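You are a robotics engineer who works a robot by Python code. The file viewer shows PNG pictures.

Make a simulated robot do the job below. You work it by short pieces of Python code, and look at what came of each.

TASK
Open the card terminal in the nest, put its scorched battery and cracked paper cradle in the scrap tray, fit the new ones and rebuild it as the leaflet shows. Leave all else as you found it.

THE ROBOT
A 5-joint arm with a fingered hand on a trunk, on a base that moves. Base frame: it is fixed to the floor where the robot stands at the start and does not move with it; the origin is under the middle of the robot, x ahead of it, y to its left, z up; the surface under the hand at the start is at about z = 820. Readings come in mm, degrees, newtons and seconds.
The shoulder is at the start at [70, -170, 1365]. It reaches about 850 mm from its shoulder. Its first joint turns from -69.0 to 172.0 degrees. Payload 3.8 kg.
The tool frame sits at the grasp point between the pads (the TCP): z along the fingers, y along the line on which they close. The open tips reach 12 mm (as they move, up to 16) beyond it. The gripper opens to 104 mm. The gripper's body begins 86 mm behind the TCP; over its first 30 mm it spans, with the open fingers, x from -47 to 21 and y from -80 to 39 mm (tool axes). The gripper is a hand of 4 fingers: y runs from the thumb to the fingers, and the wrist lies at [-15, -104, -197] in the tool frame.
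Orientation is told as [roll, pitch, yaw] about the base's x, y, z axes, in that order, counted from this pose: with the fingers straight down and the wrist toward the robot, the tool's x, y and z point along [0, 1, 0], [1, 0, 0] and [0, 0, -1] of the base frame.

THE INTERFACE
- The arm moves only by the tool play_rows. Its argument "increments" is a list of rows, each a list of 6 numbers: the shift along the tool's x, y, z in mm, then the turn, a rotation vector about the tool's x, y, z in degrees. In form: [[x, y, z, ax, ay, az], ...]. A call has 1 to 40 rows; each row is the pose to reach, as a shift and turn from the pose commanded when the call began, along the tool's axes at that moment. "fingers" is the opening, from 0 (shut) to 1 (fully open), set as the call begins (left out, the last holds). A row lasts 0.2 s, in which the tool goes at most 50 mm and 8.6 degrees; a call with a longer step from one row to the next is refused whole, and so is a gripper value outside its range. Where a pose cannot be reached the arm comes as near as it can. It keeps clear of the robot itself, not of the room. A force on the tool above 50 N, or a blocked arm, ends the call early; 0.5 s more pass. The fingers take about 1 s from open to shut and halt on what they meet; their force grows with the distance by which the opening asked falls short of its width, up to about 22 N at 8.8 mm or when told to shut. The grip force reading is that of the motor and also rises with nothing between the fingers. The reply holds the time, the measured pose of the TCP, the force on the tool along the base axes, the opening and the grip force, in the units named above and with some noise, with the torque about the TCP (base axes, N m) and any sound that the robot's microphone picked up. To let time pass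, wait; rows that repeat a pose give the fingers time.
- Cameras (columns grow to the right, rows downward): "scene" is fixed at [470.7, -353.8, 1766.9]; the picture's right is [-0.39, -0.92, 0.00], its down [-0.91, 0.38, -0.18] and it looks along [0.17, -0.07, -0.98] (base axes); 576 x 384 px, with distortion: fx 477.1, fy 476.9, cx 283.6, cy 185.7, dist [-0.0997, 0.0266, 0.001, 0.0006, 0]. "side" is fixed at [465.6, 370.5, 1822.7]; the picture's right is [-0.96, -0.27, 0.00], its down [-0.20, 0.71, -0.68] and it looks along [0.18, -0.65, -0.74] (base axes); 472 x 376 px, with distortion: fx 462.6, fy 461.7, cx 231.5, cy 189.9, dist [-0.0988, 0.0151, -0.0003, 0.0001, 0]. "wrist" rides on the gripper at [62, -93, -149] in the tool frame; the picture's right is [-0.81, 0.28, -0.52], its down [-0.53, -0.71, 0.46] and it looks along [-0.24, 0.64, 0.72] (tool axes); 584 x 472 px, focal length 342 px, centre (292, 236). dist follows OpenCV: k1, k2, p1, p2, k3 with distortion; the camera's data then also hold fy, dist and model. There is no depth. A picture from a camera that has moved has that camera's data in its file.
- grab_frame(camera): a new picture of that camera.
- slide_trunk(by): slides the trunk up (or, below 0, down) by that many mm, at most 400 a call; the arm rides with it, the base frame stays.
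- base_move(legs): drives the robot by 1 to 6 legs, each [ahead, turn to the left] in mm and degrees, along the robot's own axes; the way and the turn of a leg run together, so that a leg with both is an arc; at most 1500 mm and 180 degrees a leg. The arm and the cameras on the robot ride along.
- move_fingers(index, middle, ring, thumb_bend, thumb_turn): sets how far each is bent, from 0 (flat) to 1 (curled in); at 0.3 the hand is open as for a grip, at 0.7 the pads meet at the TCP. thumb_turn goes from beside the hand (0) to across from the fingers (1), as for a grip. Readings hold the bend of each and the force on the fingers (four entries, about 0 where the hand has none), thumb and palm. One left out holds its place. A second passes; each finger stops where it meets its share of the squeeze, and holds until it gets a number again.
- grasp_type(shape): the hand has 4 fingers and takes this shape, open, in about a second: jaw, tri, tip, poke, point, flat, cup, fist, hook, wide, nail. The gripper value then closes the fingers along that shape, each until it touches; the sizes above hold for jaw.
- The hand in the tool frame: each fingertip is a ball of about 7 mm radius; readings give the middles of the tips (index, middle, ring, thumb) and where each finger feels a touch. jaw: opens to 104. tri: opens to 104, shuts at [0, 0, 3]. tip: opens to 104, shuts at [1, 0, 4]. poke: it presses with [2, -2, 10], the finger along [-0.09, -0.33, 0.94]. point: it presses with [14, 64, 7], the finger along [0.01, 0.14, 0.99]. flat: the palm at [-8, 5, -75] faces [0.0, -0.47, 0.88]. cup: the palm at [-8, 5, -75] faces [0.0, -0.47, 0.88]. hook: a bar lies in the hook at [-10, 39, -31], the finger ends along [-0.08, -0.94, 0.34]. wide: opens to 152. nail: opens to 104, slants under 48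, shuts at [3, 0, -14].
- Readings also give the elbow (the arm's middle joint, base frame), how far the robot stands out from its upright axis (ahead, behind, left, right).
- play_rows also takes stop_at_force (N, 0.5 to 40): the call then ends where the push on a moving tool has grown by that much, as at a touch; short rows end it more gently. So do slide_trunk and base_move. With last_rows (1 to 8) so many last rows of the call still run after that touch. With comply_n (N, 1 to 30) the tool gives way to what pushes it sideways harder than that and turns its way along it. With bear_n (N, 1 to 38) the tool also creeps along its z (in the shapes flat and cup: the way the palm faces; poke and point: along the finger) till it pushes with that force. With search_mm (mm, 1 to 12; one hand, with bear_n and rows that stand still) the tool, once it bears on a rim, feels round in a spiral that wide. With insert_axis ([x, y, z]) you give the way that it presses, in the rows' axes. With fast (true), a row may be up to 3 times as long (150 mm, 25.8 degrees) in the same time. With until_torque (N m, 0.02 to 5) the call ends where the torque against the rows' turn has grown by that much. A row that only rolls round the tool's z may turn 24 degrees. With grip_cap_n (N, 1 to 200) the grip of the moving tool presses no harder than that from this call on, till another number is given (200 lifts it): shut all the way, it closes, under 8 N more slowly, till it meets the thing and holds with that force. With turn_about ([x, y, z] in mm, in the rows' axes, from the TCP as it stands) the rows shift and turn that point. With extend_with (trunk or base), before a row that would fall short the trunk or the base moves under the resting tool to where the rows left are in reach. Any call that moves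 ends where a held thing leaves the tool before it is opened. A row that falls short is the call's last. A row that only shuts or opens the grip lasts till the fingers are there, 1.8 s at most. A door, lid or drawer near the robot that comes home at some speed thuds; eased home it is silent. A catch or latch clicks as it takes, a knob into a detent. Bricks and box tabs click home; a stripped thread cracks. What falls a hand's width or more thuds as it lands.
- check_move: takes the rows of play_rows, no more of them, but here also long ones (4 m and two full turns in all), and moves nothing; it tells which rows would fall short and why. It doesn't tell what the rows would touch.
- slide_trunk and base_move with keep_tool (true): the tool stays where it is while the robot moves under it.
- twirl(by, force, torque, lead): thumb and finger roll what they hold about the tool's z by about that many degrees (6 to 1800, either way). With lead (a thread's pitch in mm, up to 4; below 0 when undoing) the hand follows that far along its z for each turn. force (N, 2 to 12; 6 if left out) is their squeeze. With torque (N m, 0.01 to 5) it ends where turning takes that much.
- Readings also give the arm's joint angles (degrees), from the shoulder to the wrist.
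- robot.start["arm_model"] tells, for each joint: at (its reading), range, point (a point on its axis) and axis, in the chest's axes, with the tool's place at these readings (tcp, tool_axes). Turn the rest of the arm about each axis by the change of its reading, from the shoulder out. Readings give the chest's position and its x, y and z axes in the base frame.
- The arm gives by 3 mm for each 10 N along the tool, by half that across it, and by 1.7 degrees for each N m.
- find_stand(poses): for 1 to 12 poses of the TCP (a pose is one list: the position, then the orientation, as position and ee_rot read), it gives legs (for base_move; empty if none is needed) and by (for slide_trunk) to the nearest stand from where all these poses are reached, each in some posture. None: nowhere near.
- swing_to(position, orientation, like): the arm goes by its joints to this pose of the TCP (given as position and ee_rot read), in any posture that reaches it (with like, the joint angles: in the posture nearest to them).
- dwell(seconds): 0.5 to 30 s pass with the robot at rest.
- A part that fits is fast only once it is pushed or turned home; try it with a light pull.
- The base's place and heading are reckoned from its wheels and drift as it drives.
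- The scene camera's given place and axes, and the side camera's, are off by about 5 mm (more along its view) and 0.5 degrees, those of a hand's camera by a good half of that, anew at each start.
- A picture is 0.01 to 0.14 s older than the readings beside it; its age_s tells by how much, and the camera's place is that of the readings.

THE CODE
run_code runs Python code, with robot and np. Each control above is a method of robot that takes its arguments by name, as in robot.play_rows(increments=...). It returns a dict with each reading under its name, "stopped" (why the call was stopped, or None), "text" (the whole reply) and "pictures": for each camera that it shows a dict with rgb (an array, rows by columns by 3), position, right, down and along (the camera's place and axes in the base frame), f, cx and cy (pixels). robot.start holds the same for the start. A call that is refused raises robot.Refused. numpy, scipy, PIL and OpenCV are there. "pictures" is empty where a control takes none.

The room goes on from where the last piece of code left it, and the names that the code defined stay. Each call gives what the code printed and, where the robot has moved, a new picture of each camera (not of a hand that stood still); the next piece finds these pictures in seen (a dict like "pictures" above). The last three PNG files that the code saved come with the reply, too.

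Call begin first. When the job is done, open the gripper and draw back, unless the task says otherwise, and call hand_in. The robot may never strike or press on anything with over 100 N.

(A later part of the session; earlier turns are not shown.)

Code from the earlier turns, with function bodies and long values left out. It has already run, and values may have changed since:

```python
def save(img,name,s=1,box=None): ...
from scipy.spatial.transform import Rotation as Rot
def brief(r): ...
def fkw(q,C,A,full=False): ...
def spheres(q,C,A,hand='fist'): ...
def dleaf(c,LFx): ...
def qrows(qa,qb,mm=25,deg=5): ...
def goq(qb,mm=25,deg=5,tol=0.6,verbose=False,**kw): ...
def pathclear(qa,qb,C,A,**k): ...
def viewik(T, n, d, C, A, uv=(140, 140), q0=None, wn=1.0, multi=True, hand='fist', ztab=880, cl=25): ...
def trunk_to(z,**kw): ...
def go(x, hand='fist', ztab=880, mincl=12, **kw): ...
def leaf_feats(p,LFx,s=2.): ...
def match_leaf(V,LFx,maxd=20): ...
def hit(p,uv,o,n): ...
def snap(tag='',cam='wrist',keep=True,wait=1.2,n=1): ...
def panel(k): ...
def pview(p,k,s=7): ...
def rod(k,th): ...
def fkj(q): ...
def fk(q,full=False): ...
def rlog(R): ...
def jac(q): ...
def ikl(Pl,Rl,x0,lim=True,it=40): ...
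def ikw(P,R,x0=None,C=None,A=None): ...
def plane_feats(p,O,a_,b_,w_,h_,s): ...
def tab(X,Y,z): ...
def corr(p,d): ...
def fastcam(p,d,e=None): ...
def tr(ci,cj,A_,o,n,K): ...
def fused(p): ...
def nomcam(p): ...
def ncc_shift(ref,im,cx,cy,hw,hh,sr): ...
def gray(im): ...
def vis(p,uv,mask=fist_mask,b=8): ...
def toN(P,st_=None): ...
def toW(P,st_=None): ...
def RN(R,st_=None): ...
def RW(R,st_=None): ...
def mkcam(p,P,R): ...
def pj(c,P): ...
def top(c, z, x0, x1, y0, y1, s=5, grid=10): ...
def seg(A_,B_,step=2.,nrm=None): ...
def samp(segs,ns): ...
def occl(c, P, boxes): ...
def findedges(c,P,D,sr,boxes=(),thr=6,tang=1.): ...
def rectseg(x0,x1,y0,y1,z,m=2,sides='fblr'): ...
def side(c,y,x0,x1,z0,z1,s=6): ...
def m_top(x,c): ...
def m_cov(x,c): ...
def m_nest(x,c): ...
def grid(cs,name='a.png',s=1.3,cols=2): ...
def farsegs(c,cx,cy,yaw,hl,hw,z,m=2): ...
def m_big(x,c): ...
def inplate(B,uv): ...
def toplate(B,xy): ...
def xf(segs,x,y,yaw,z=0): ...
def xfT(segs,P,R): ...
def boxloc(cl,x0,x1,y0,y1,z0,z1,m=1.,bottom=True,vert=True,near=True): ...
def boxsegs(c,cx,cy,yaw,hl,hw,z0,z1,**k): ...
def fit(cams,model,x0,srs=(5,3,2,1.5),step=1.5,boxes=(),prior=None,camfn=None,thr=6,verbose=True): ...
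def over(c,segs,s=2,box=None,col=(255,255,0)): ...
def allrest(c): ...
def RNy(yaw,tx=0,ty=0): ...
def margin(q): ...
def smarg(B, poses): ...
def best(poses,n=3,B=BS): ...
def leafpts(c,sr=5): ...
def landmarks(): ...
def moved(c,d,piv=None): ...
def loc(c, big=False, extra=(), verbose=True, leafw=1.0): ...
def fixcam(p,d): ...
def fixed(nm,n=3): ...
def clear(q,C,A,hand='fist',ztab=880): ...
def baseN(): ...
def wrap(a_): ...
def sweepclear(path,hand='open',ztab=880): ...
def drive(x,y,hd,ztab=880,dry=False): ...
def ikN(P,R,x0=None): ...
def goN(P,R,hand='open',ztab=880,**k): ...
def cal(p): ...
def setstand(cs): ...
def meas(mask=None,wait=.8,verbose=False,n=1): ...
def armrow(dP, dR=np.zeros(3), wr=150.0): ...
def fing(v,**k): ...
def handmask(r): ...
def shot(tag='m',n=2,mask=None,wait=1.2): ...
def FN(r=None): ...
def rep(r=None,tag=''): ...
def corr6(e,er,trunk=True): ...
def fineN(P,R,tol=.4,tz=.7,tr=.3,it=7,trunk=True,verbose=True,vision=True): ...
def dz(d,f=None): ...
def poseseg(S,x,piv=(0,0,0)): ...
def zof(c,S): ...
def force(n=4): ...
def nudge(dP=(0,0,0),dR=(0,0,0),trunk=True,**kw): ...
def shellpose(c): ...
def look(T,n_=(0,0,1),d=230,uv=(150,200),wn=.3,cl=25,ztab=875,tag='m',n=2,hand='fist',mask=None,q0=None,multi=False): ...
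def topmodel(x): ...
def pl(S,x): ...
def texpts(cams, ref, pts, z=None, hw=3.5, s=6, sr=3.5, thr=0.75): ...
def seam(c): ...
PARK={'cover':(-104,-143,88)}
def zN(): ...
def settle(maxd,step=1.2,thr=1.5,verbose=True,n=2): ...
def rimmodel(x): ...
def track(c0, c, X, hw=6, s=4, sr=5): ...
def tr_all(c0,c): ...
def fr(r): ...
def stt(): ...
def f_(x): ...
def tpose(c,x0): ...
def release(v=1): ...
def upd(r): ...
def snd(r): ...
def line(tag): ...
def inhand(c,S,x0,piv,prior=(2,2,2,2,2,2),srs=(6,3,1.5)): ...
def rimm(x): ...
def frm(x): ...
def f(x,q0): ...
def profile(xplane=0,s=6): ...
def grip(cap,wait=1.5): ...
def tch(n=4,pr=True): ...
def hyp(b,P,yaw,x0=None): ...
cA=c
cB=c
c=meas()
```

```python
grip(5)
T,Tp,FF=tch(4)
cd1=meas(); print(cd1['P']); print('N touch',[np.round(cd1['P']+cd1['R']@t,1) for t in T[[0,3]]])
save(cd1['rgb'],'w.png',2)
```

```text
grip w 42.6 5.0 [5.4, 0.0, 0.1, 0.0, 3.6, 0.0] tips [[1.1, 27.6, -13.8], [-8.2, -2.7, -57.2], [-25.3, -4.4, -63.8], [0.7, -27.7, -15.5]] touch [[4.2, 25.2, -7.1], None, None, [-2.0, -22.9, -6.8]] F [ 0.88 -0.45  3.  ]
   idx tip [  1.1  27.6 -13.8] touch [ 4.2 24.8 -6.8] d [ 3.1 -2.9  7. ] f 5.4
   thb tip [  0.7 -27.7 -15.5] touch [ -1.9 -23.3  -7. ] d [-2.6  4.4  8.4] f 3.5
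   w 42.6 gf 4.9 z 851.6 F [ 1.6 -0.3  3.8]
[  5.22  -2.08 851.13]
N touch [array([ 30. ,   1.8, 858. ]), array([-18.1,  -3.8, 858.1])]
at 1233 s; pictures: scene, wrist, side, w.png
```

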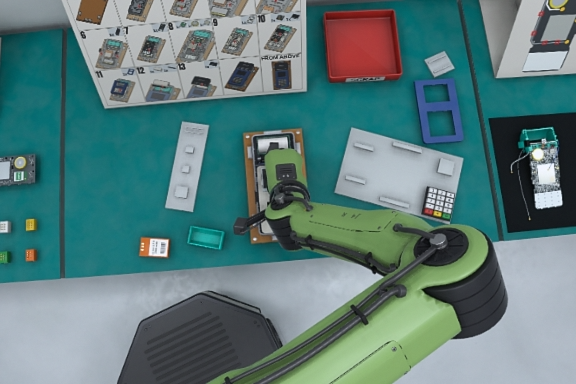

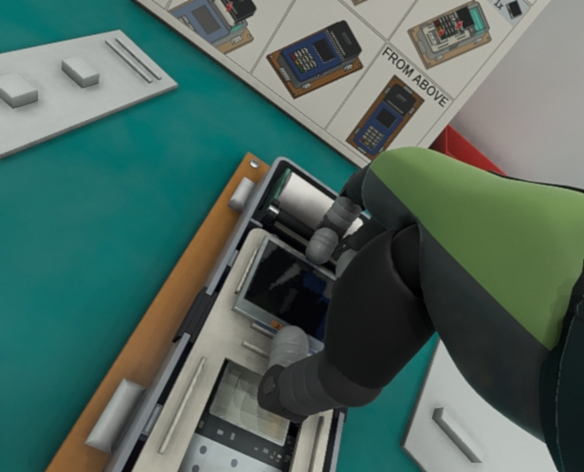

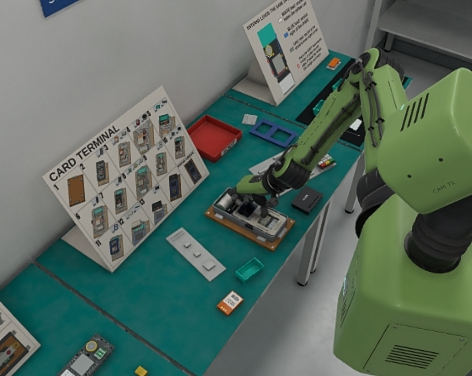

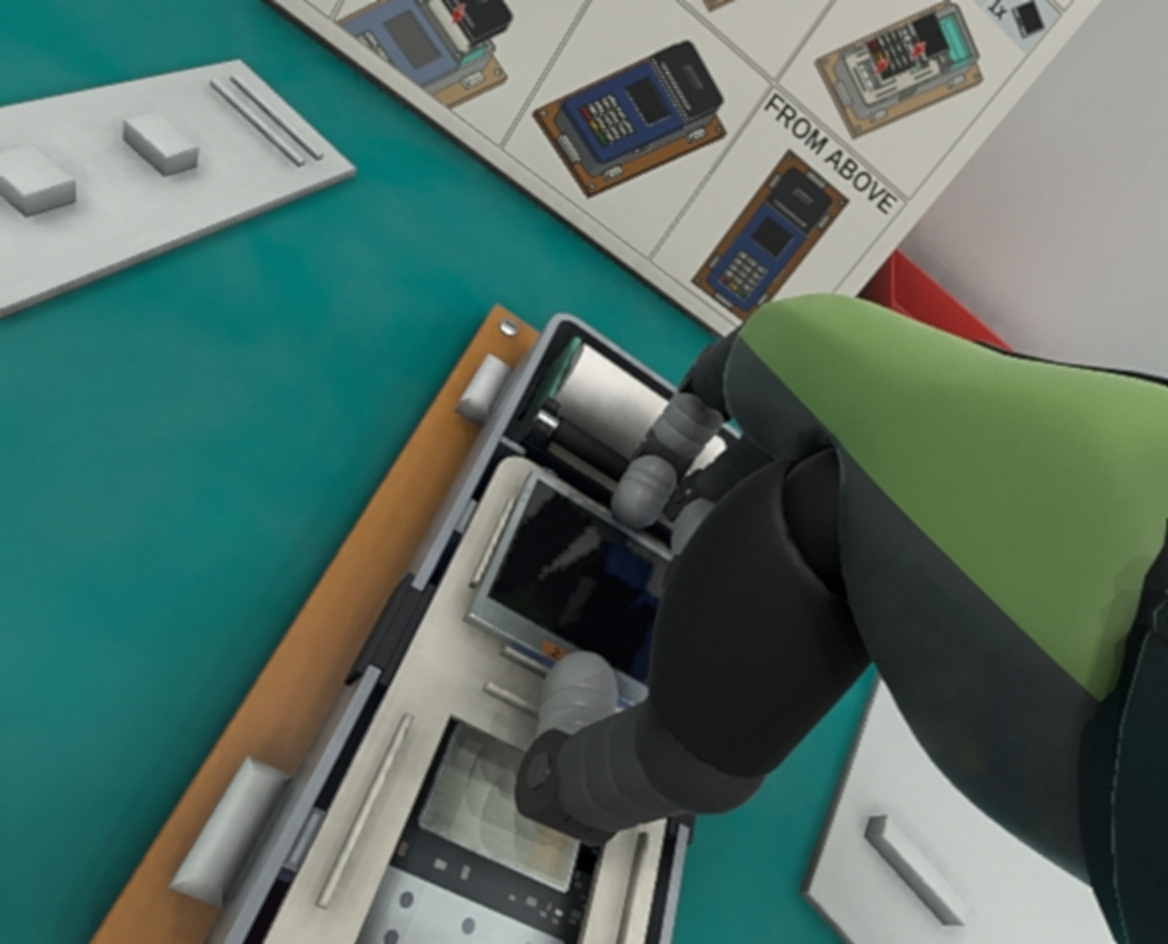

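```python
for i in range(3):
    dz(0.8); T,Tp,FF=tch(2)
    c=meas(); print(c['P'],'N touch',[np.round(c['P']+c['R']@t,1) for t in T[[0,3]]])
    if FN()[2]<0.3 and force(2)[2]<0.3: break
```

```text
idx tip [  1.1  27.6 -13.8] touch [ 4.  24.6 -7.2] d [ 2.9 -3.   6.6] f 5.4
   thb tip [  0.7 -27.7 -15.5] touch [ -1.8 -22.8  -6.5] d [-2.5  4.8  9. ] f 3.4
   w 42.6 gf 5.1 z 851.6 F [ 1.3 -0.1  3.4]
[  5.22  -2.05 851.12] N touch [array([ 29.9,   1.7, 858.4]), array([-17.7,  -3.7, 857.6])]
   idx tip [  1.8  27.6 -14.7] touch [-2.1 24.1 -8.1] d [-3.9 -3.5  6.6] f 4.6
   thb tip [  1.3 -28.7 -15.5] touch [ -2.2 -22.   -8. ] d [-3.4  6.7  7.6] f 3.8
   w 41.5 gf 4.8 z 852.3 F [ 0.9 -0.   0.1]
[  4.21  -2.19 852.  ] N touch [array([ 28.3,  -4.5, 860. ]), array([-17.7,  -4.3, 860. ])]
   idx tip [  1.8  27.6 -14.7] touch [-3.  24.2 -8. ] d [-4.8 -3.4  6.6] f 3.7
   thb tip [  1.3 -28.7 -15.5] touch [ -1.5 -21.6  -6.8] d [-2.8  7.1  8.6] f 3.7
   w 41.5 gf 5.4 z 853.2 F [-0.4 -0.8  0. ]
[  4.16  -2.42 852.79] N touch [array([ 28.4,  -5.7, 860.8]), array([-17.4,  -3.9, 859.7])]
at 1240 s; pictures: scene, wrist, side
```

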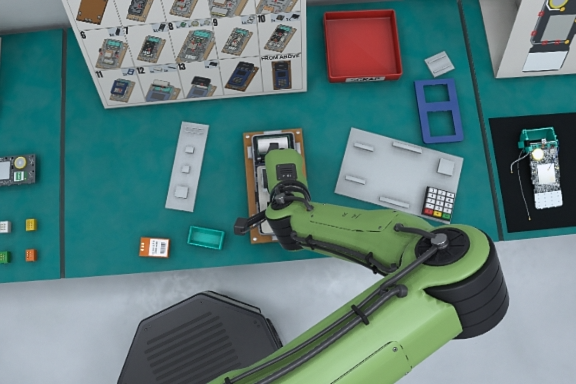

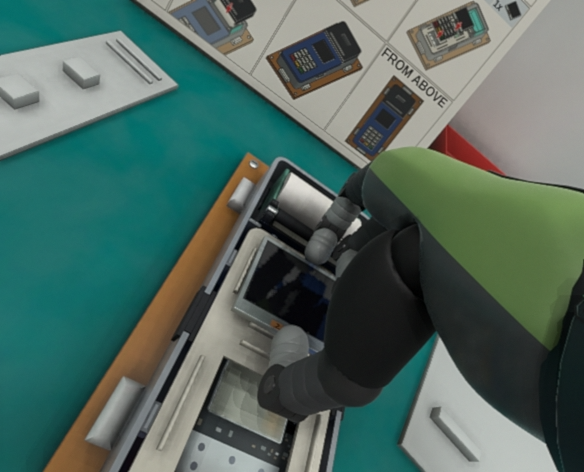

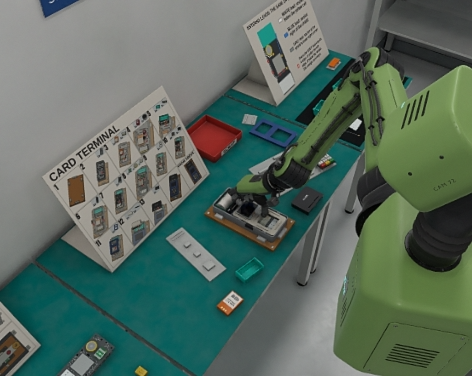

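```python
cd1=c
dz(4); T,Tp,FF=tch(3)
cd2=meas(); print(cd2['P'])
save(np.hstack([cd1['rgb'][200:420,180:400],cd2['rgb'][200:420,180:400]]),'w.png',4)
```

```text
idx tip [  1.8  27.6 -14.7] touch [-3.1 24.2 -7.9] d [-4.9 -3.4  6.8] f 3.7
   thb tip [  1.3 -28.7 -15.5] touch [ -1.9 -21.8  -7.1] d [-3.2  6.9  8.4] f 3.7
   w 41.5 gf 5.4 z 856.5 F [ 0.1 -0.2 -0.4]
[  4.57  -1.72 856.57]
at 1243 s; pictures: scene, wrist, side, w.png
```

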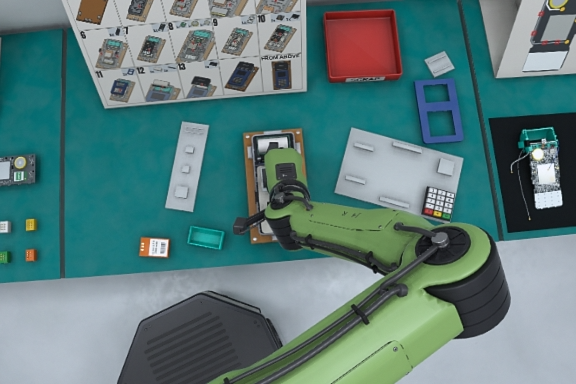

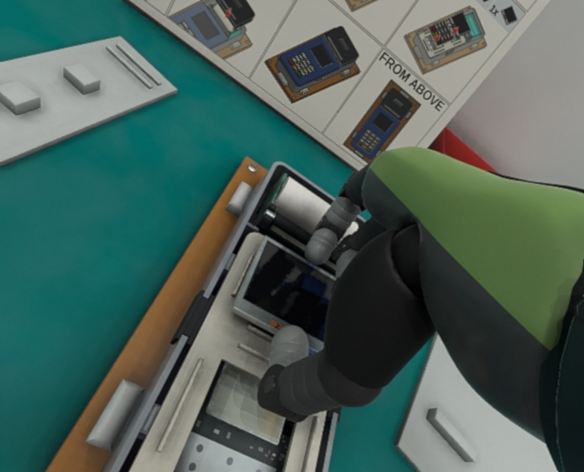

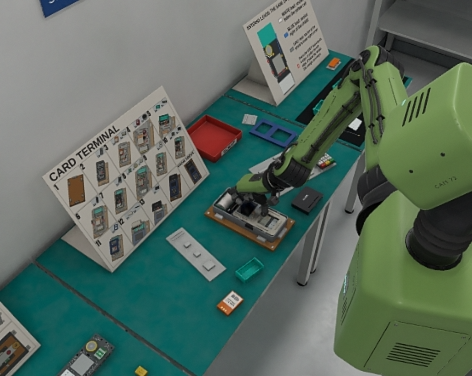

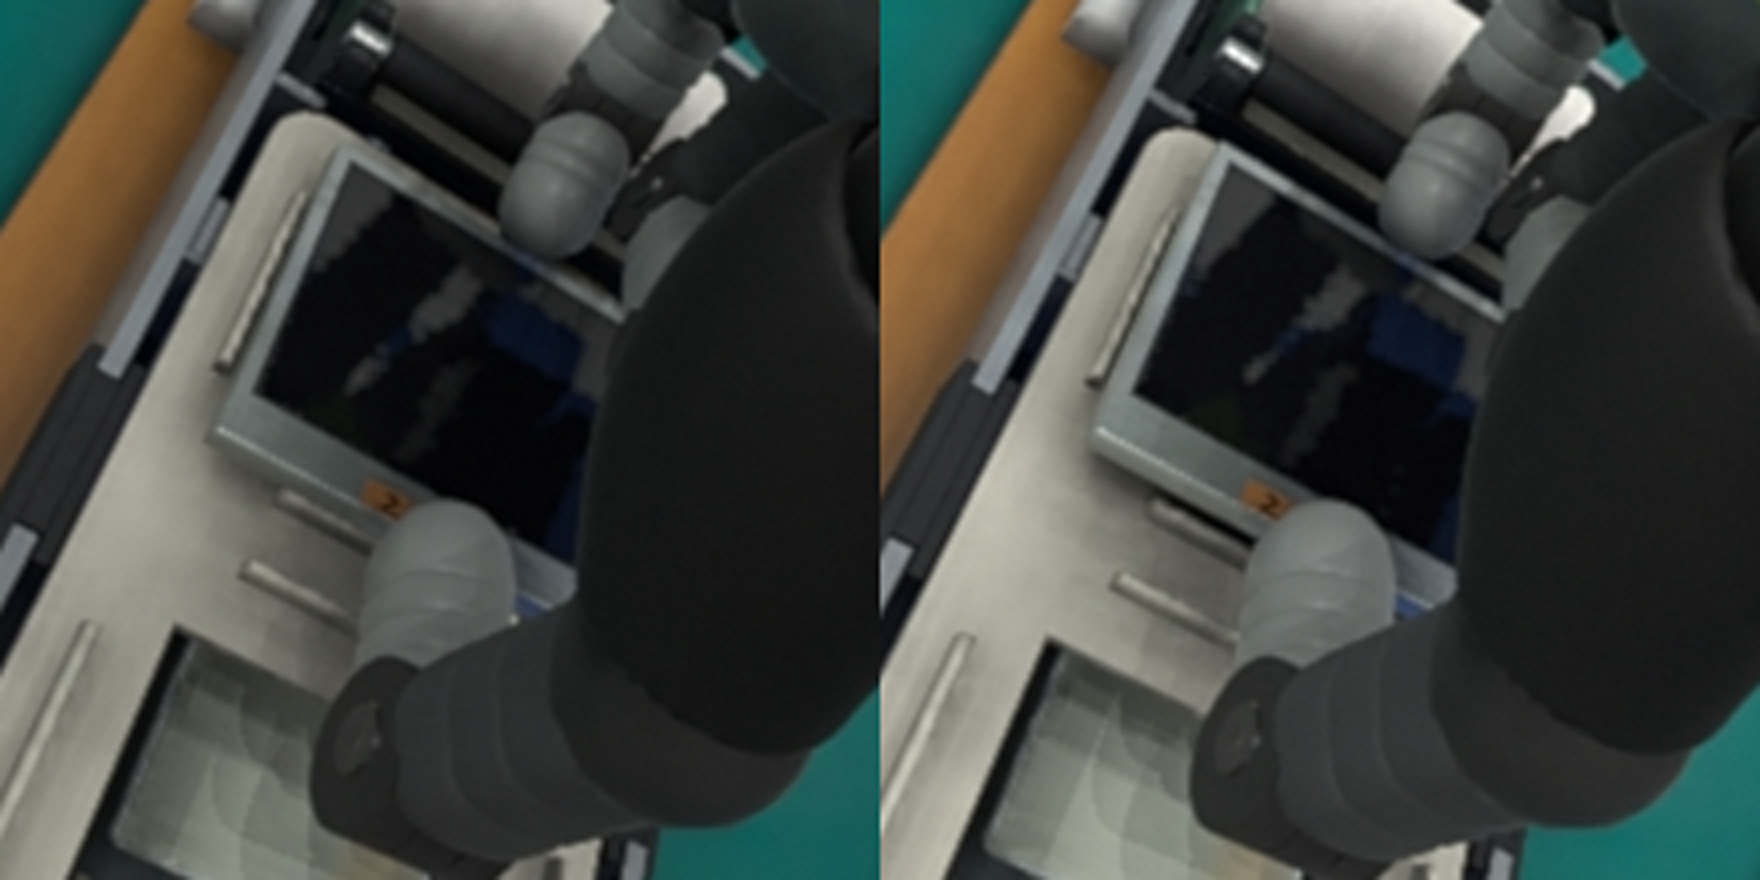

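```python
upd(robot.dwell(seconds=10)); T,Tp,FF=tch(2)
cd3=meas(); print(cd3['P'])
save(np.hstack([cd2['rgb'][200:420,180:400],cd3['rgb'][200:420,180:400]]),'w.png',4)
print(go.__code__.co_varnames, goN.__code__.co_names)
```

```text
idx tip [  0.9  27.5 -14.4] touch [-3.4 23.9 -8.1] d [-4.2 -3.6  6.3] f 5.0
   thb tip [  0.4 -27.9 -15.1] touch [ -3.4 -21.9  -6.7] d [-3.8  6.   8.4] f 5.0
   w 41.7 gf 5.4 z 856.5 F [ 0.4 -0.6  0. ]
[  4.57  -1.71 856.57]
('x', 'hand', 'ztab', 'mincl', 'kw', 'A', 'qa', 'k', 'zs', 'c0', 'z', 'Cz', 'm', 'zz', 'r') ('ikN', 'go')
at 1255 s; pictures: scene, wrist, side, w.png
```

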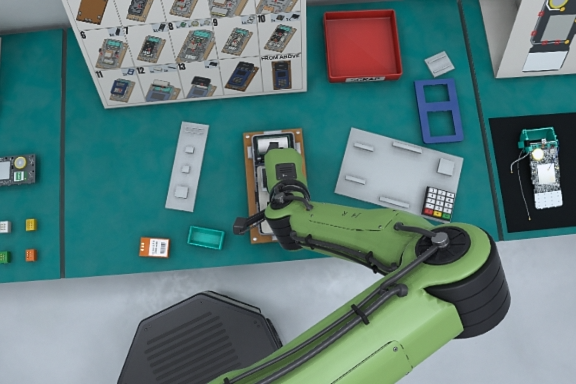

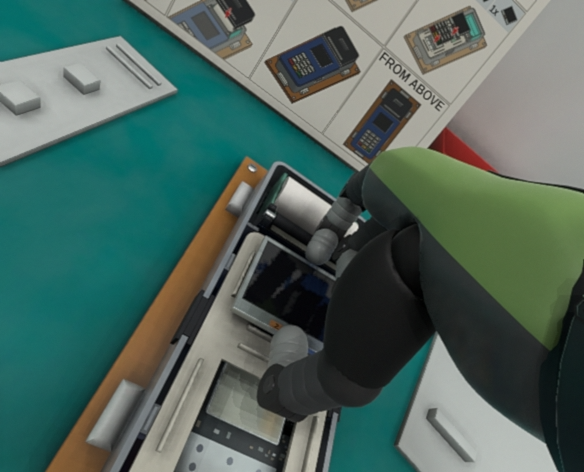

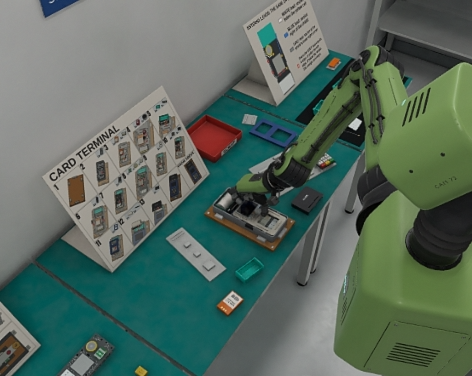

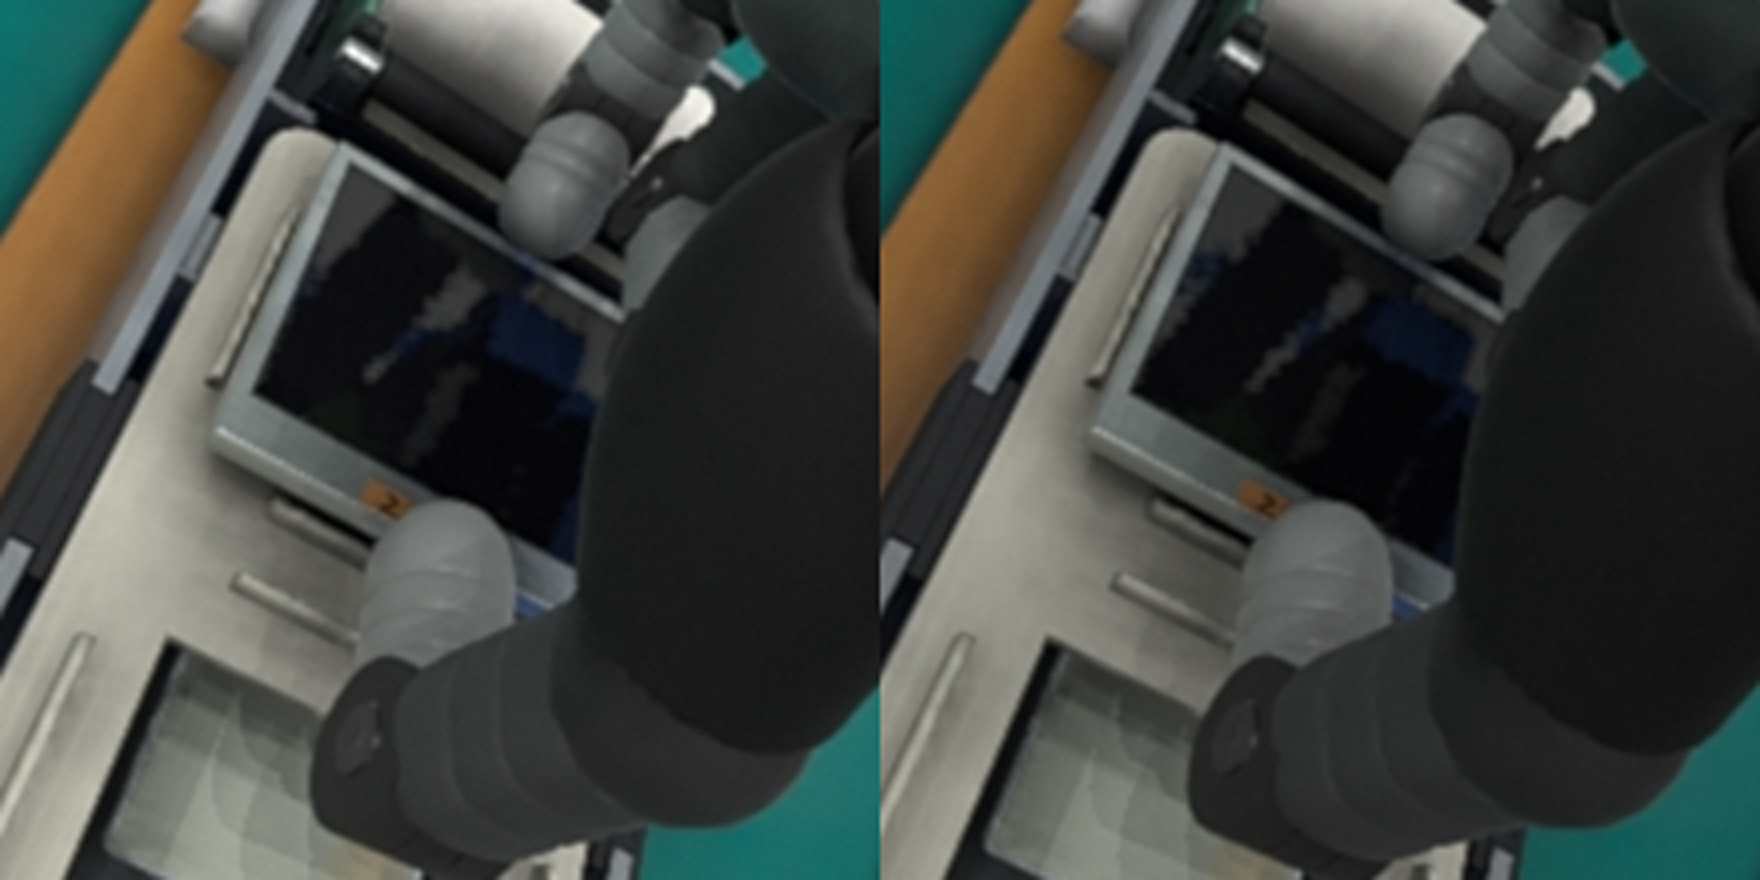

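```python
PARK['display']=dict(seat=np.array([4.2,-2.2,851.5]),c_seat=cd1)
dz(30)
goN(np.array([10.0,-343.8,875.]),RNy(0),ztab=845,mm=15,deg=3)
line('above')
c=meas(verbose=True); print(c['P']); save(c['rgb'],'w.png',2)
save(top(c,831.7,-40,70,-390,-280,6,10),'t.png',1)
```

```text
above z 875.5 F [-0.16  0.16 -1.2 ] fingers [3.5, 0.1, 0.0, 0.0, 3.6, 0.1] pull~1.2 touch z [-8.1, None, None, -6.8] ring 1.0 [-25.3, -4.4, -63.8]
loc [ 0.29 -0.03 -0.13  0.    0.01  0.01] edges 124 mad 0.06 leaf 0 mad 0.00 sd [0.17 0.12 0.18]
[  11.66 -344.53  874.11]
at 1266 s; pictures: scene, wrist, side, w.png, t.png
```

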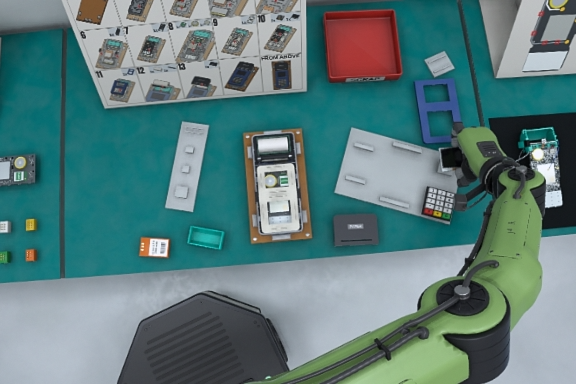

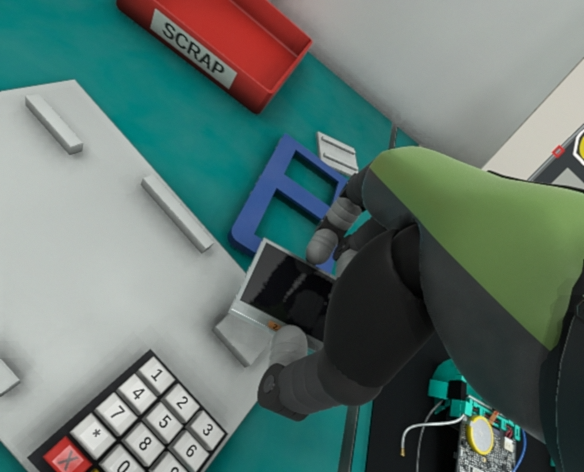

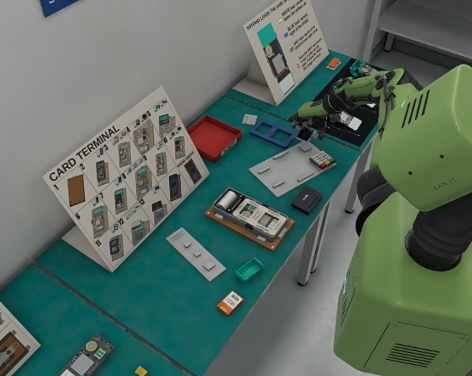

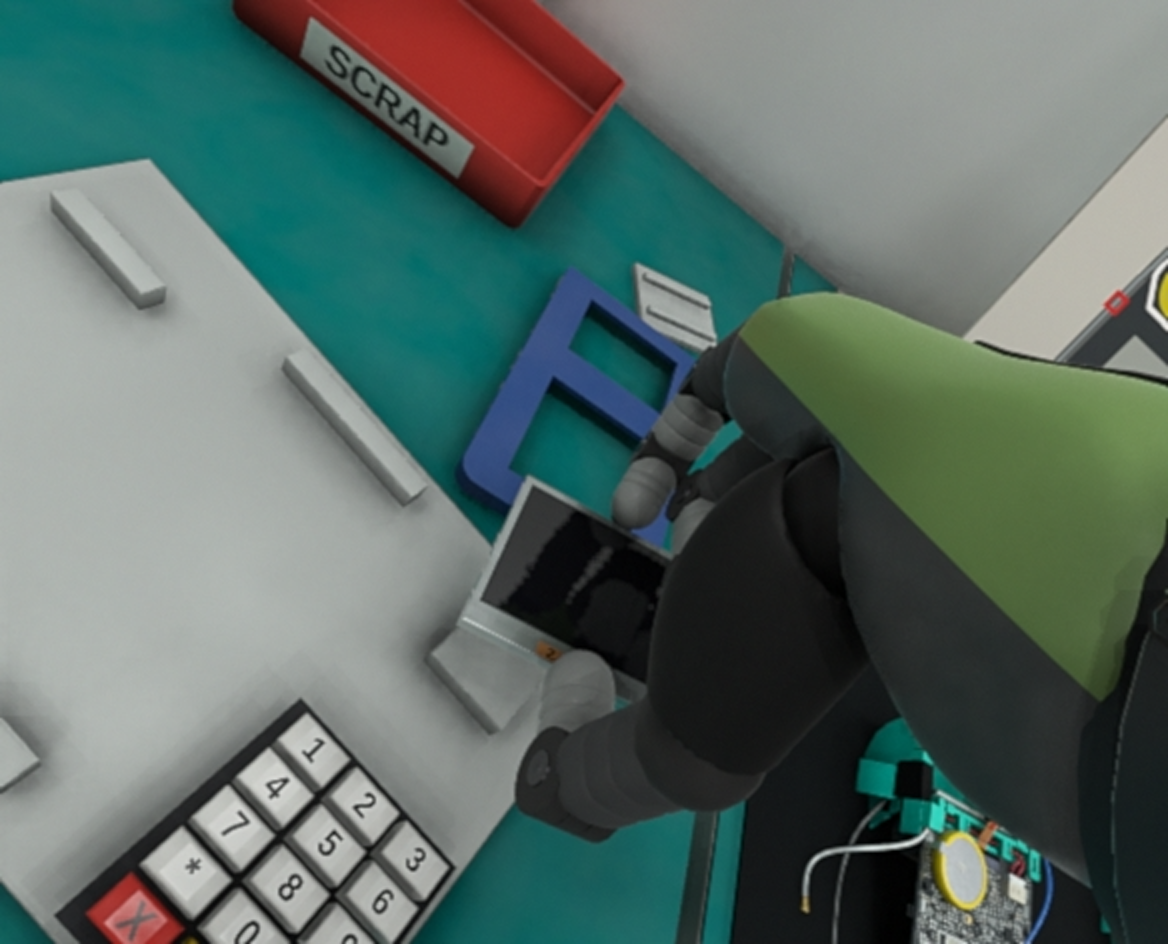

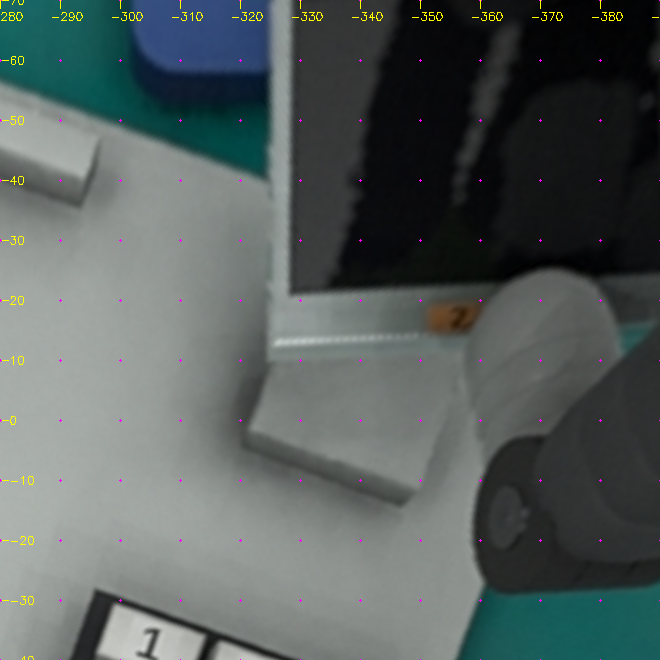

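```python
nudge(dP=(-3,1.7,0))
dz(-37)
c=meas(wait=0.3); print(c['P'])
out=settle(12,step=1.2,thr=1.3,n=1)
T,Tp,FF=tch(1)
c=meas(); print(c['P']); save(c['rgb'],'w.png',2)
```

```text
Traceback (most recent call last):
  File "code121", line 3, in <module>
    c=meas(wait=0.3); print(c['P'])
  File "code35", line 3, in meas
    return loc(shot(n=n,wait=wait,mask=mask),verbose=verbose)
               ~~~~^^^^^^^^^^^^^^^^^^^^^^^^^
  File "code37", line 10, in shot
    p=snap(tag,n=n,wait=wait);CH.setdefault(p['stand'],[]).append(p['r']['chest position'][:2])
  File "code14", line 4, in snap
    if wait: upd(robot.dwell(seconds=wait))
                 ~~~~~~~~~~~^^^^^^^^^^^^^^
Refused: 0.3 is not a number from 0.5 to 30
at 1268 s; pictures: scene, wrist, side
```

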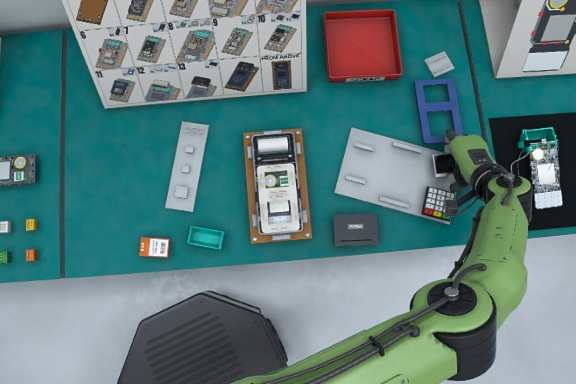

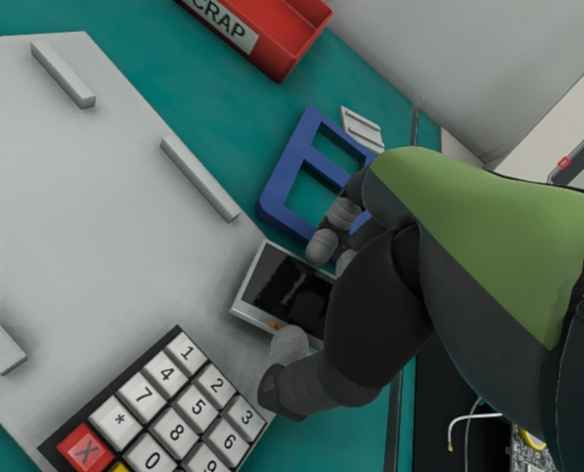

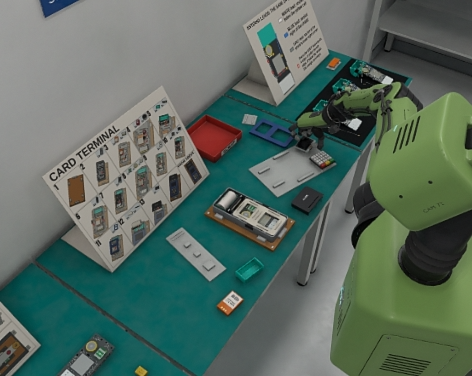

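```python
c=meas(wait=0.5); print(c['P'])
out=settle(12,step=1.2,thr=1.3,n=1)
T,Tp,FF=tch(1)
c=meas(); print(c['P']); save(c['rgb'],'w.png',2)
```

```text
[   8.39 -342.87  836.71]
settle 835.2:-0.1 835.5:-1.0 832.2:-0.9 831.5:-0.1 829.8:0.2 830.6:-0.3 827.7:0.1 827.5:2.8 F [-0.12  1.01  2.8   0.   -0.01  0.  ]
   idx tip [  0.3  27.4 -13.8] touch [-2.  23.4 -8.2] d [-2.3 -4.   5.6] f 5.3
   thb tip [  1.7 -27.4 -14.8] touch [ -3.  -22.4  -8. ] d [-4.7  5.   6.8] f 4.6
   w 41.9 gf 5.3 z 827.5 F [0.  0.5 2.9]
[   8.86 -342.9   828.41]
at 1276 s; pictures: scene, wrist, side, w.png
```

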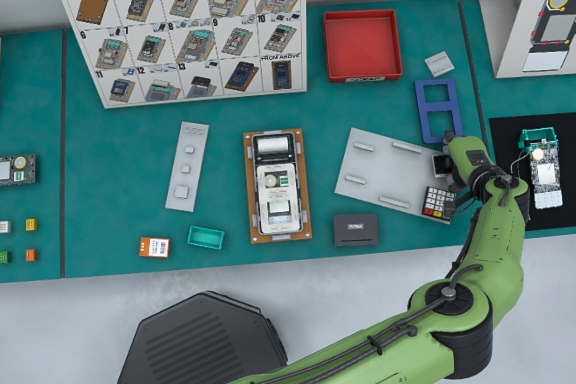

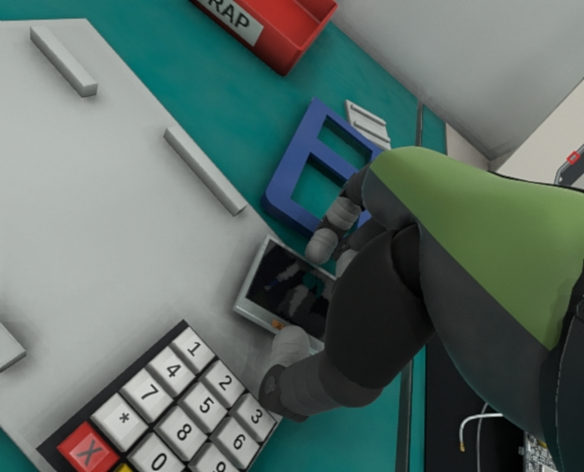

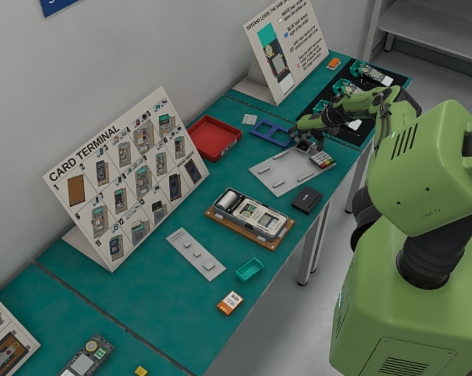

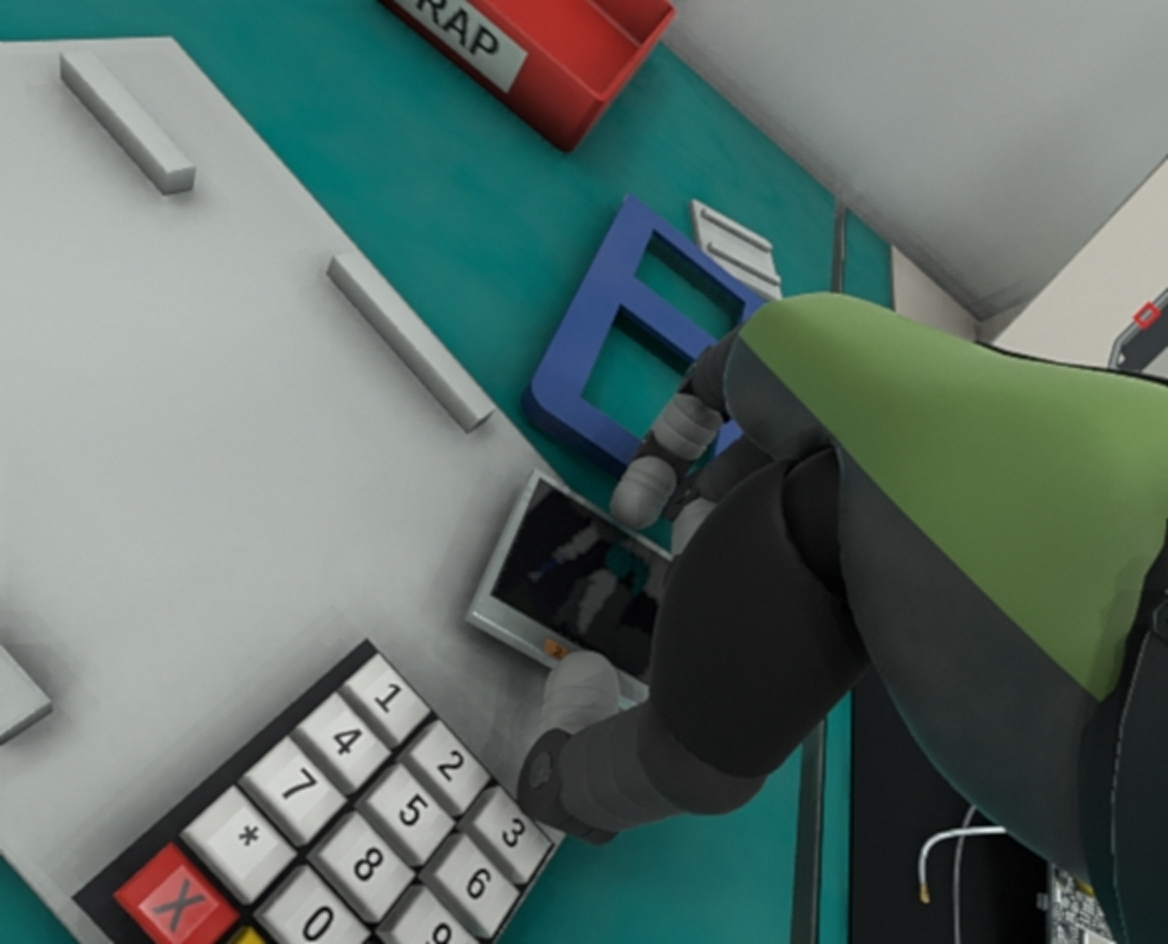

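```python
PARK['display'].update(P=c['P'].copy(),R=c['R'].copy(),c=c)
release(0.455); tch(1)
dz(3); tch(1); dz(55)
c=meas(); print(c['P']); PARK['display']['c_up']=c
save(top(c,836.8,-40,70,-390,-280,6,10),'t.png',1)
```

```text
released w 45.6 [0.1, 0.0, 0.0, 0.1, 0.1, 0.0] []
   idx tip [  1.3  31.1 -13.2] touch [nan nan nan] d [nan nan nan] f 0.1
   thb tip [  1.  -30.1 -15.3] touch [nan nan nan] d [nan nan nan] f 0.0
   w 46.2 gf 0.0 z 828.0 F [-0.   0.7  0.7]
   idx tip [  1.3  31.1 -13.2] touch [nan nan nan] d [nan nan nan] f 0.0
   thb tip [  0.8 -30.6 -15.2] touch [nan nan nan] d [nan nan nan] f 0.0
   w 46.8 gf 0.0 z 830.1 F [ 0.4 -0.7 -1.1]
[   8.42 -342.42  885.18]
at 1280 s; pictures: scene, wrist, side, t.png
```

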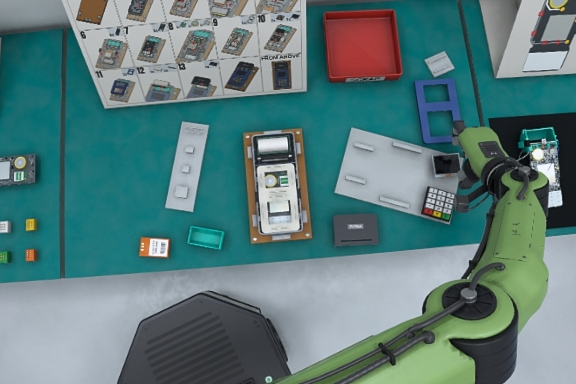

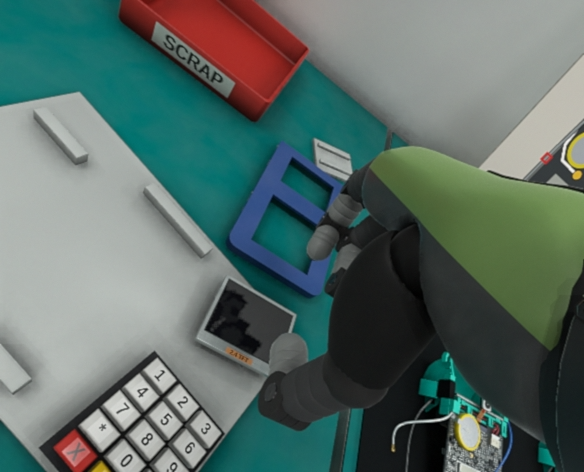

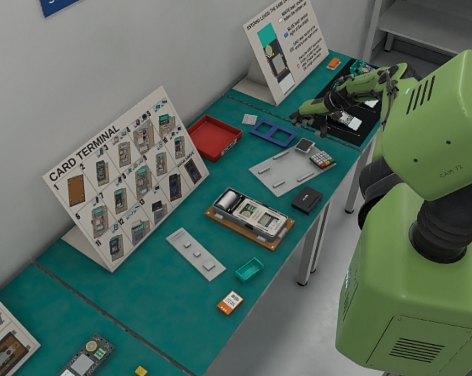

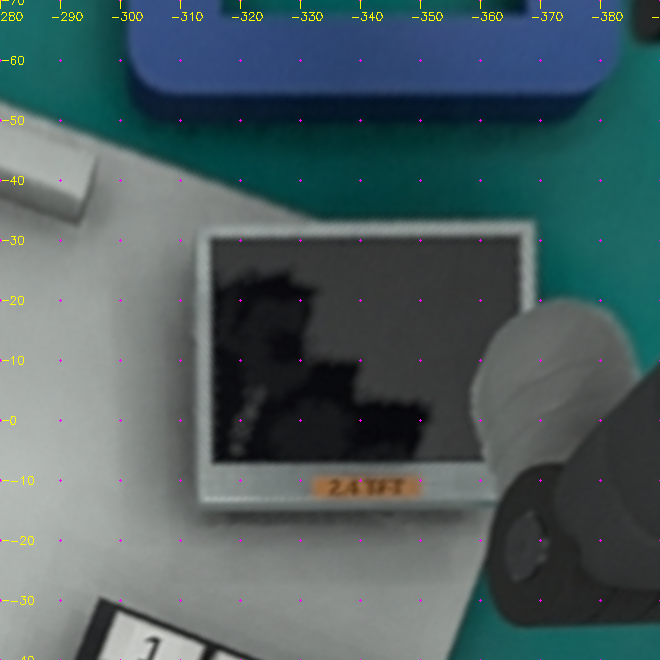

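```python
dz(60)
upd(robot.grasp_type(shape='fist'))
f1=look(np.array([-15,0,852.]),d=190)
print(f1['position'],f1['P'])
f2=look(np.array([-15,0,852.]),n_=(0,0.5,1),d=190)
print(f2['position'],f2['P'])
save(np.hstack([top(f1,854.9,-105,105,-50,50,8,10),top(f2,854.9,-105,105,-50,50,8,10)]),'t.png',1)
```

```text
look [ -51.49   91.05   98.08   -1.33   52.84 1332.49] [ 5.71 10.34  8.4  14.93  6.61  4.83] [21.1, 'table']
[ -90.17  -56.92 1017.16] [ 47.19 -45.7  894.56]
look [ -58.8   110.66  116.54  -34.63   39.22 1316.72] [ 1.4  -0.46  2.69 17.2   9.48  0.03] [23.4, 'table']
[ -97.78   -7.85 1020.83] [ 52.06  -9.72 913.27]
at 1293 s; pictures: scene, wrist, side, t.png
```

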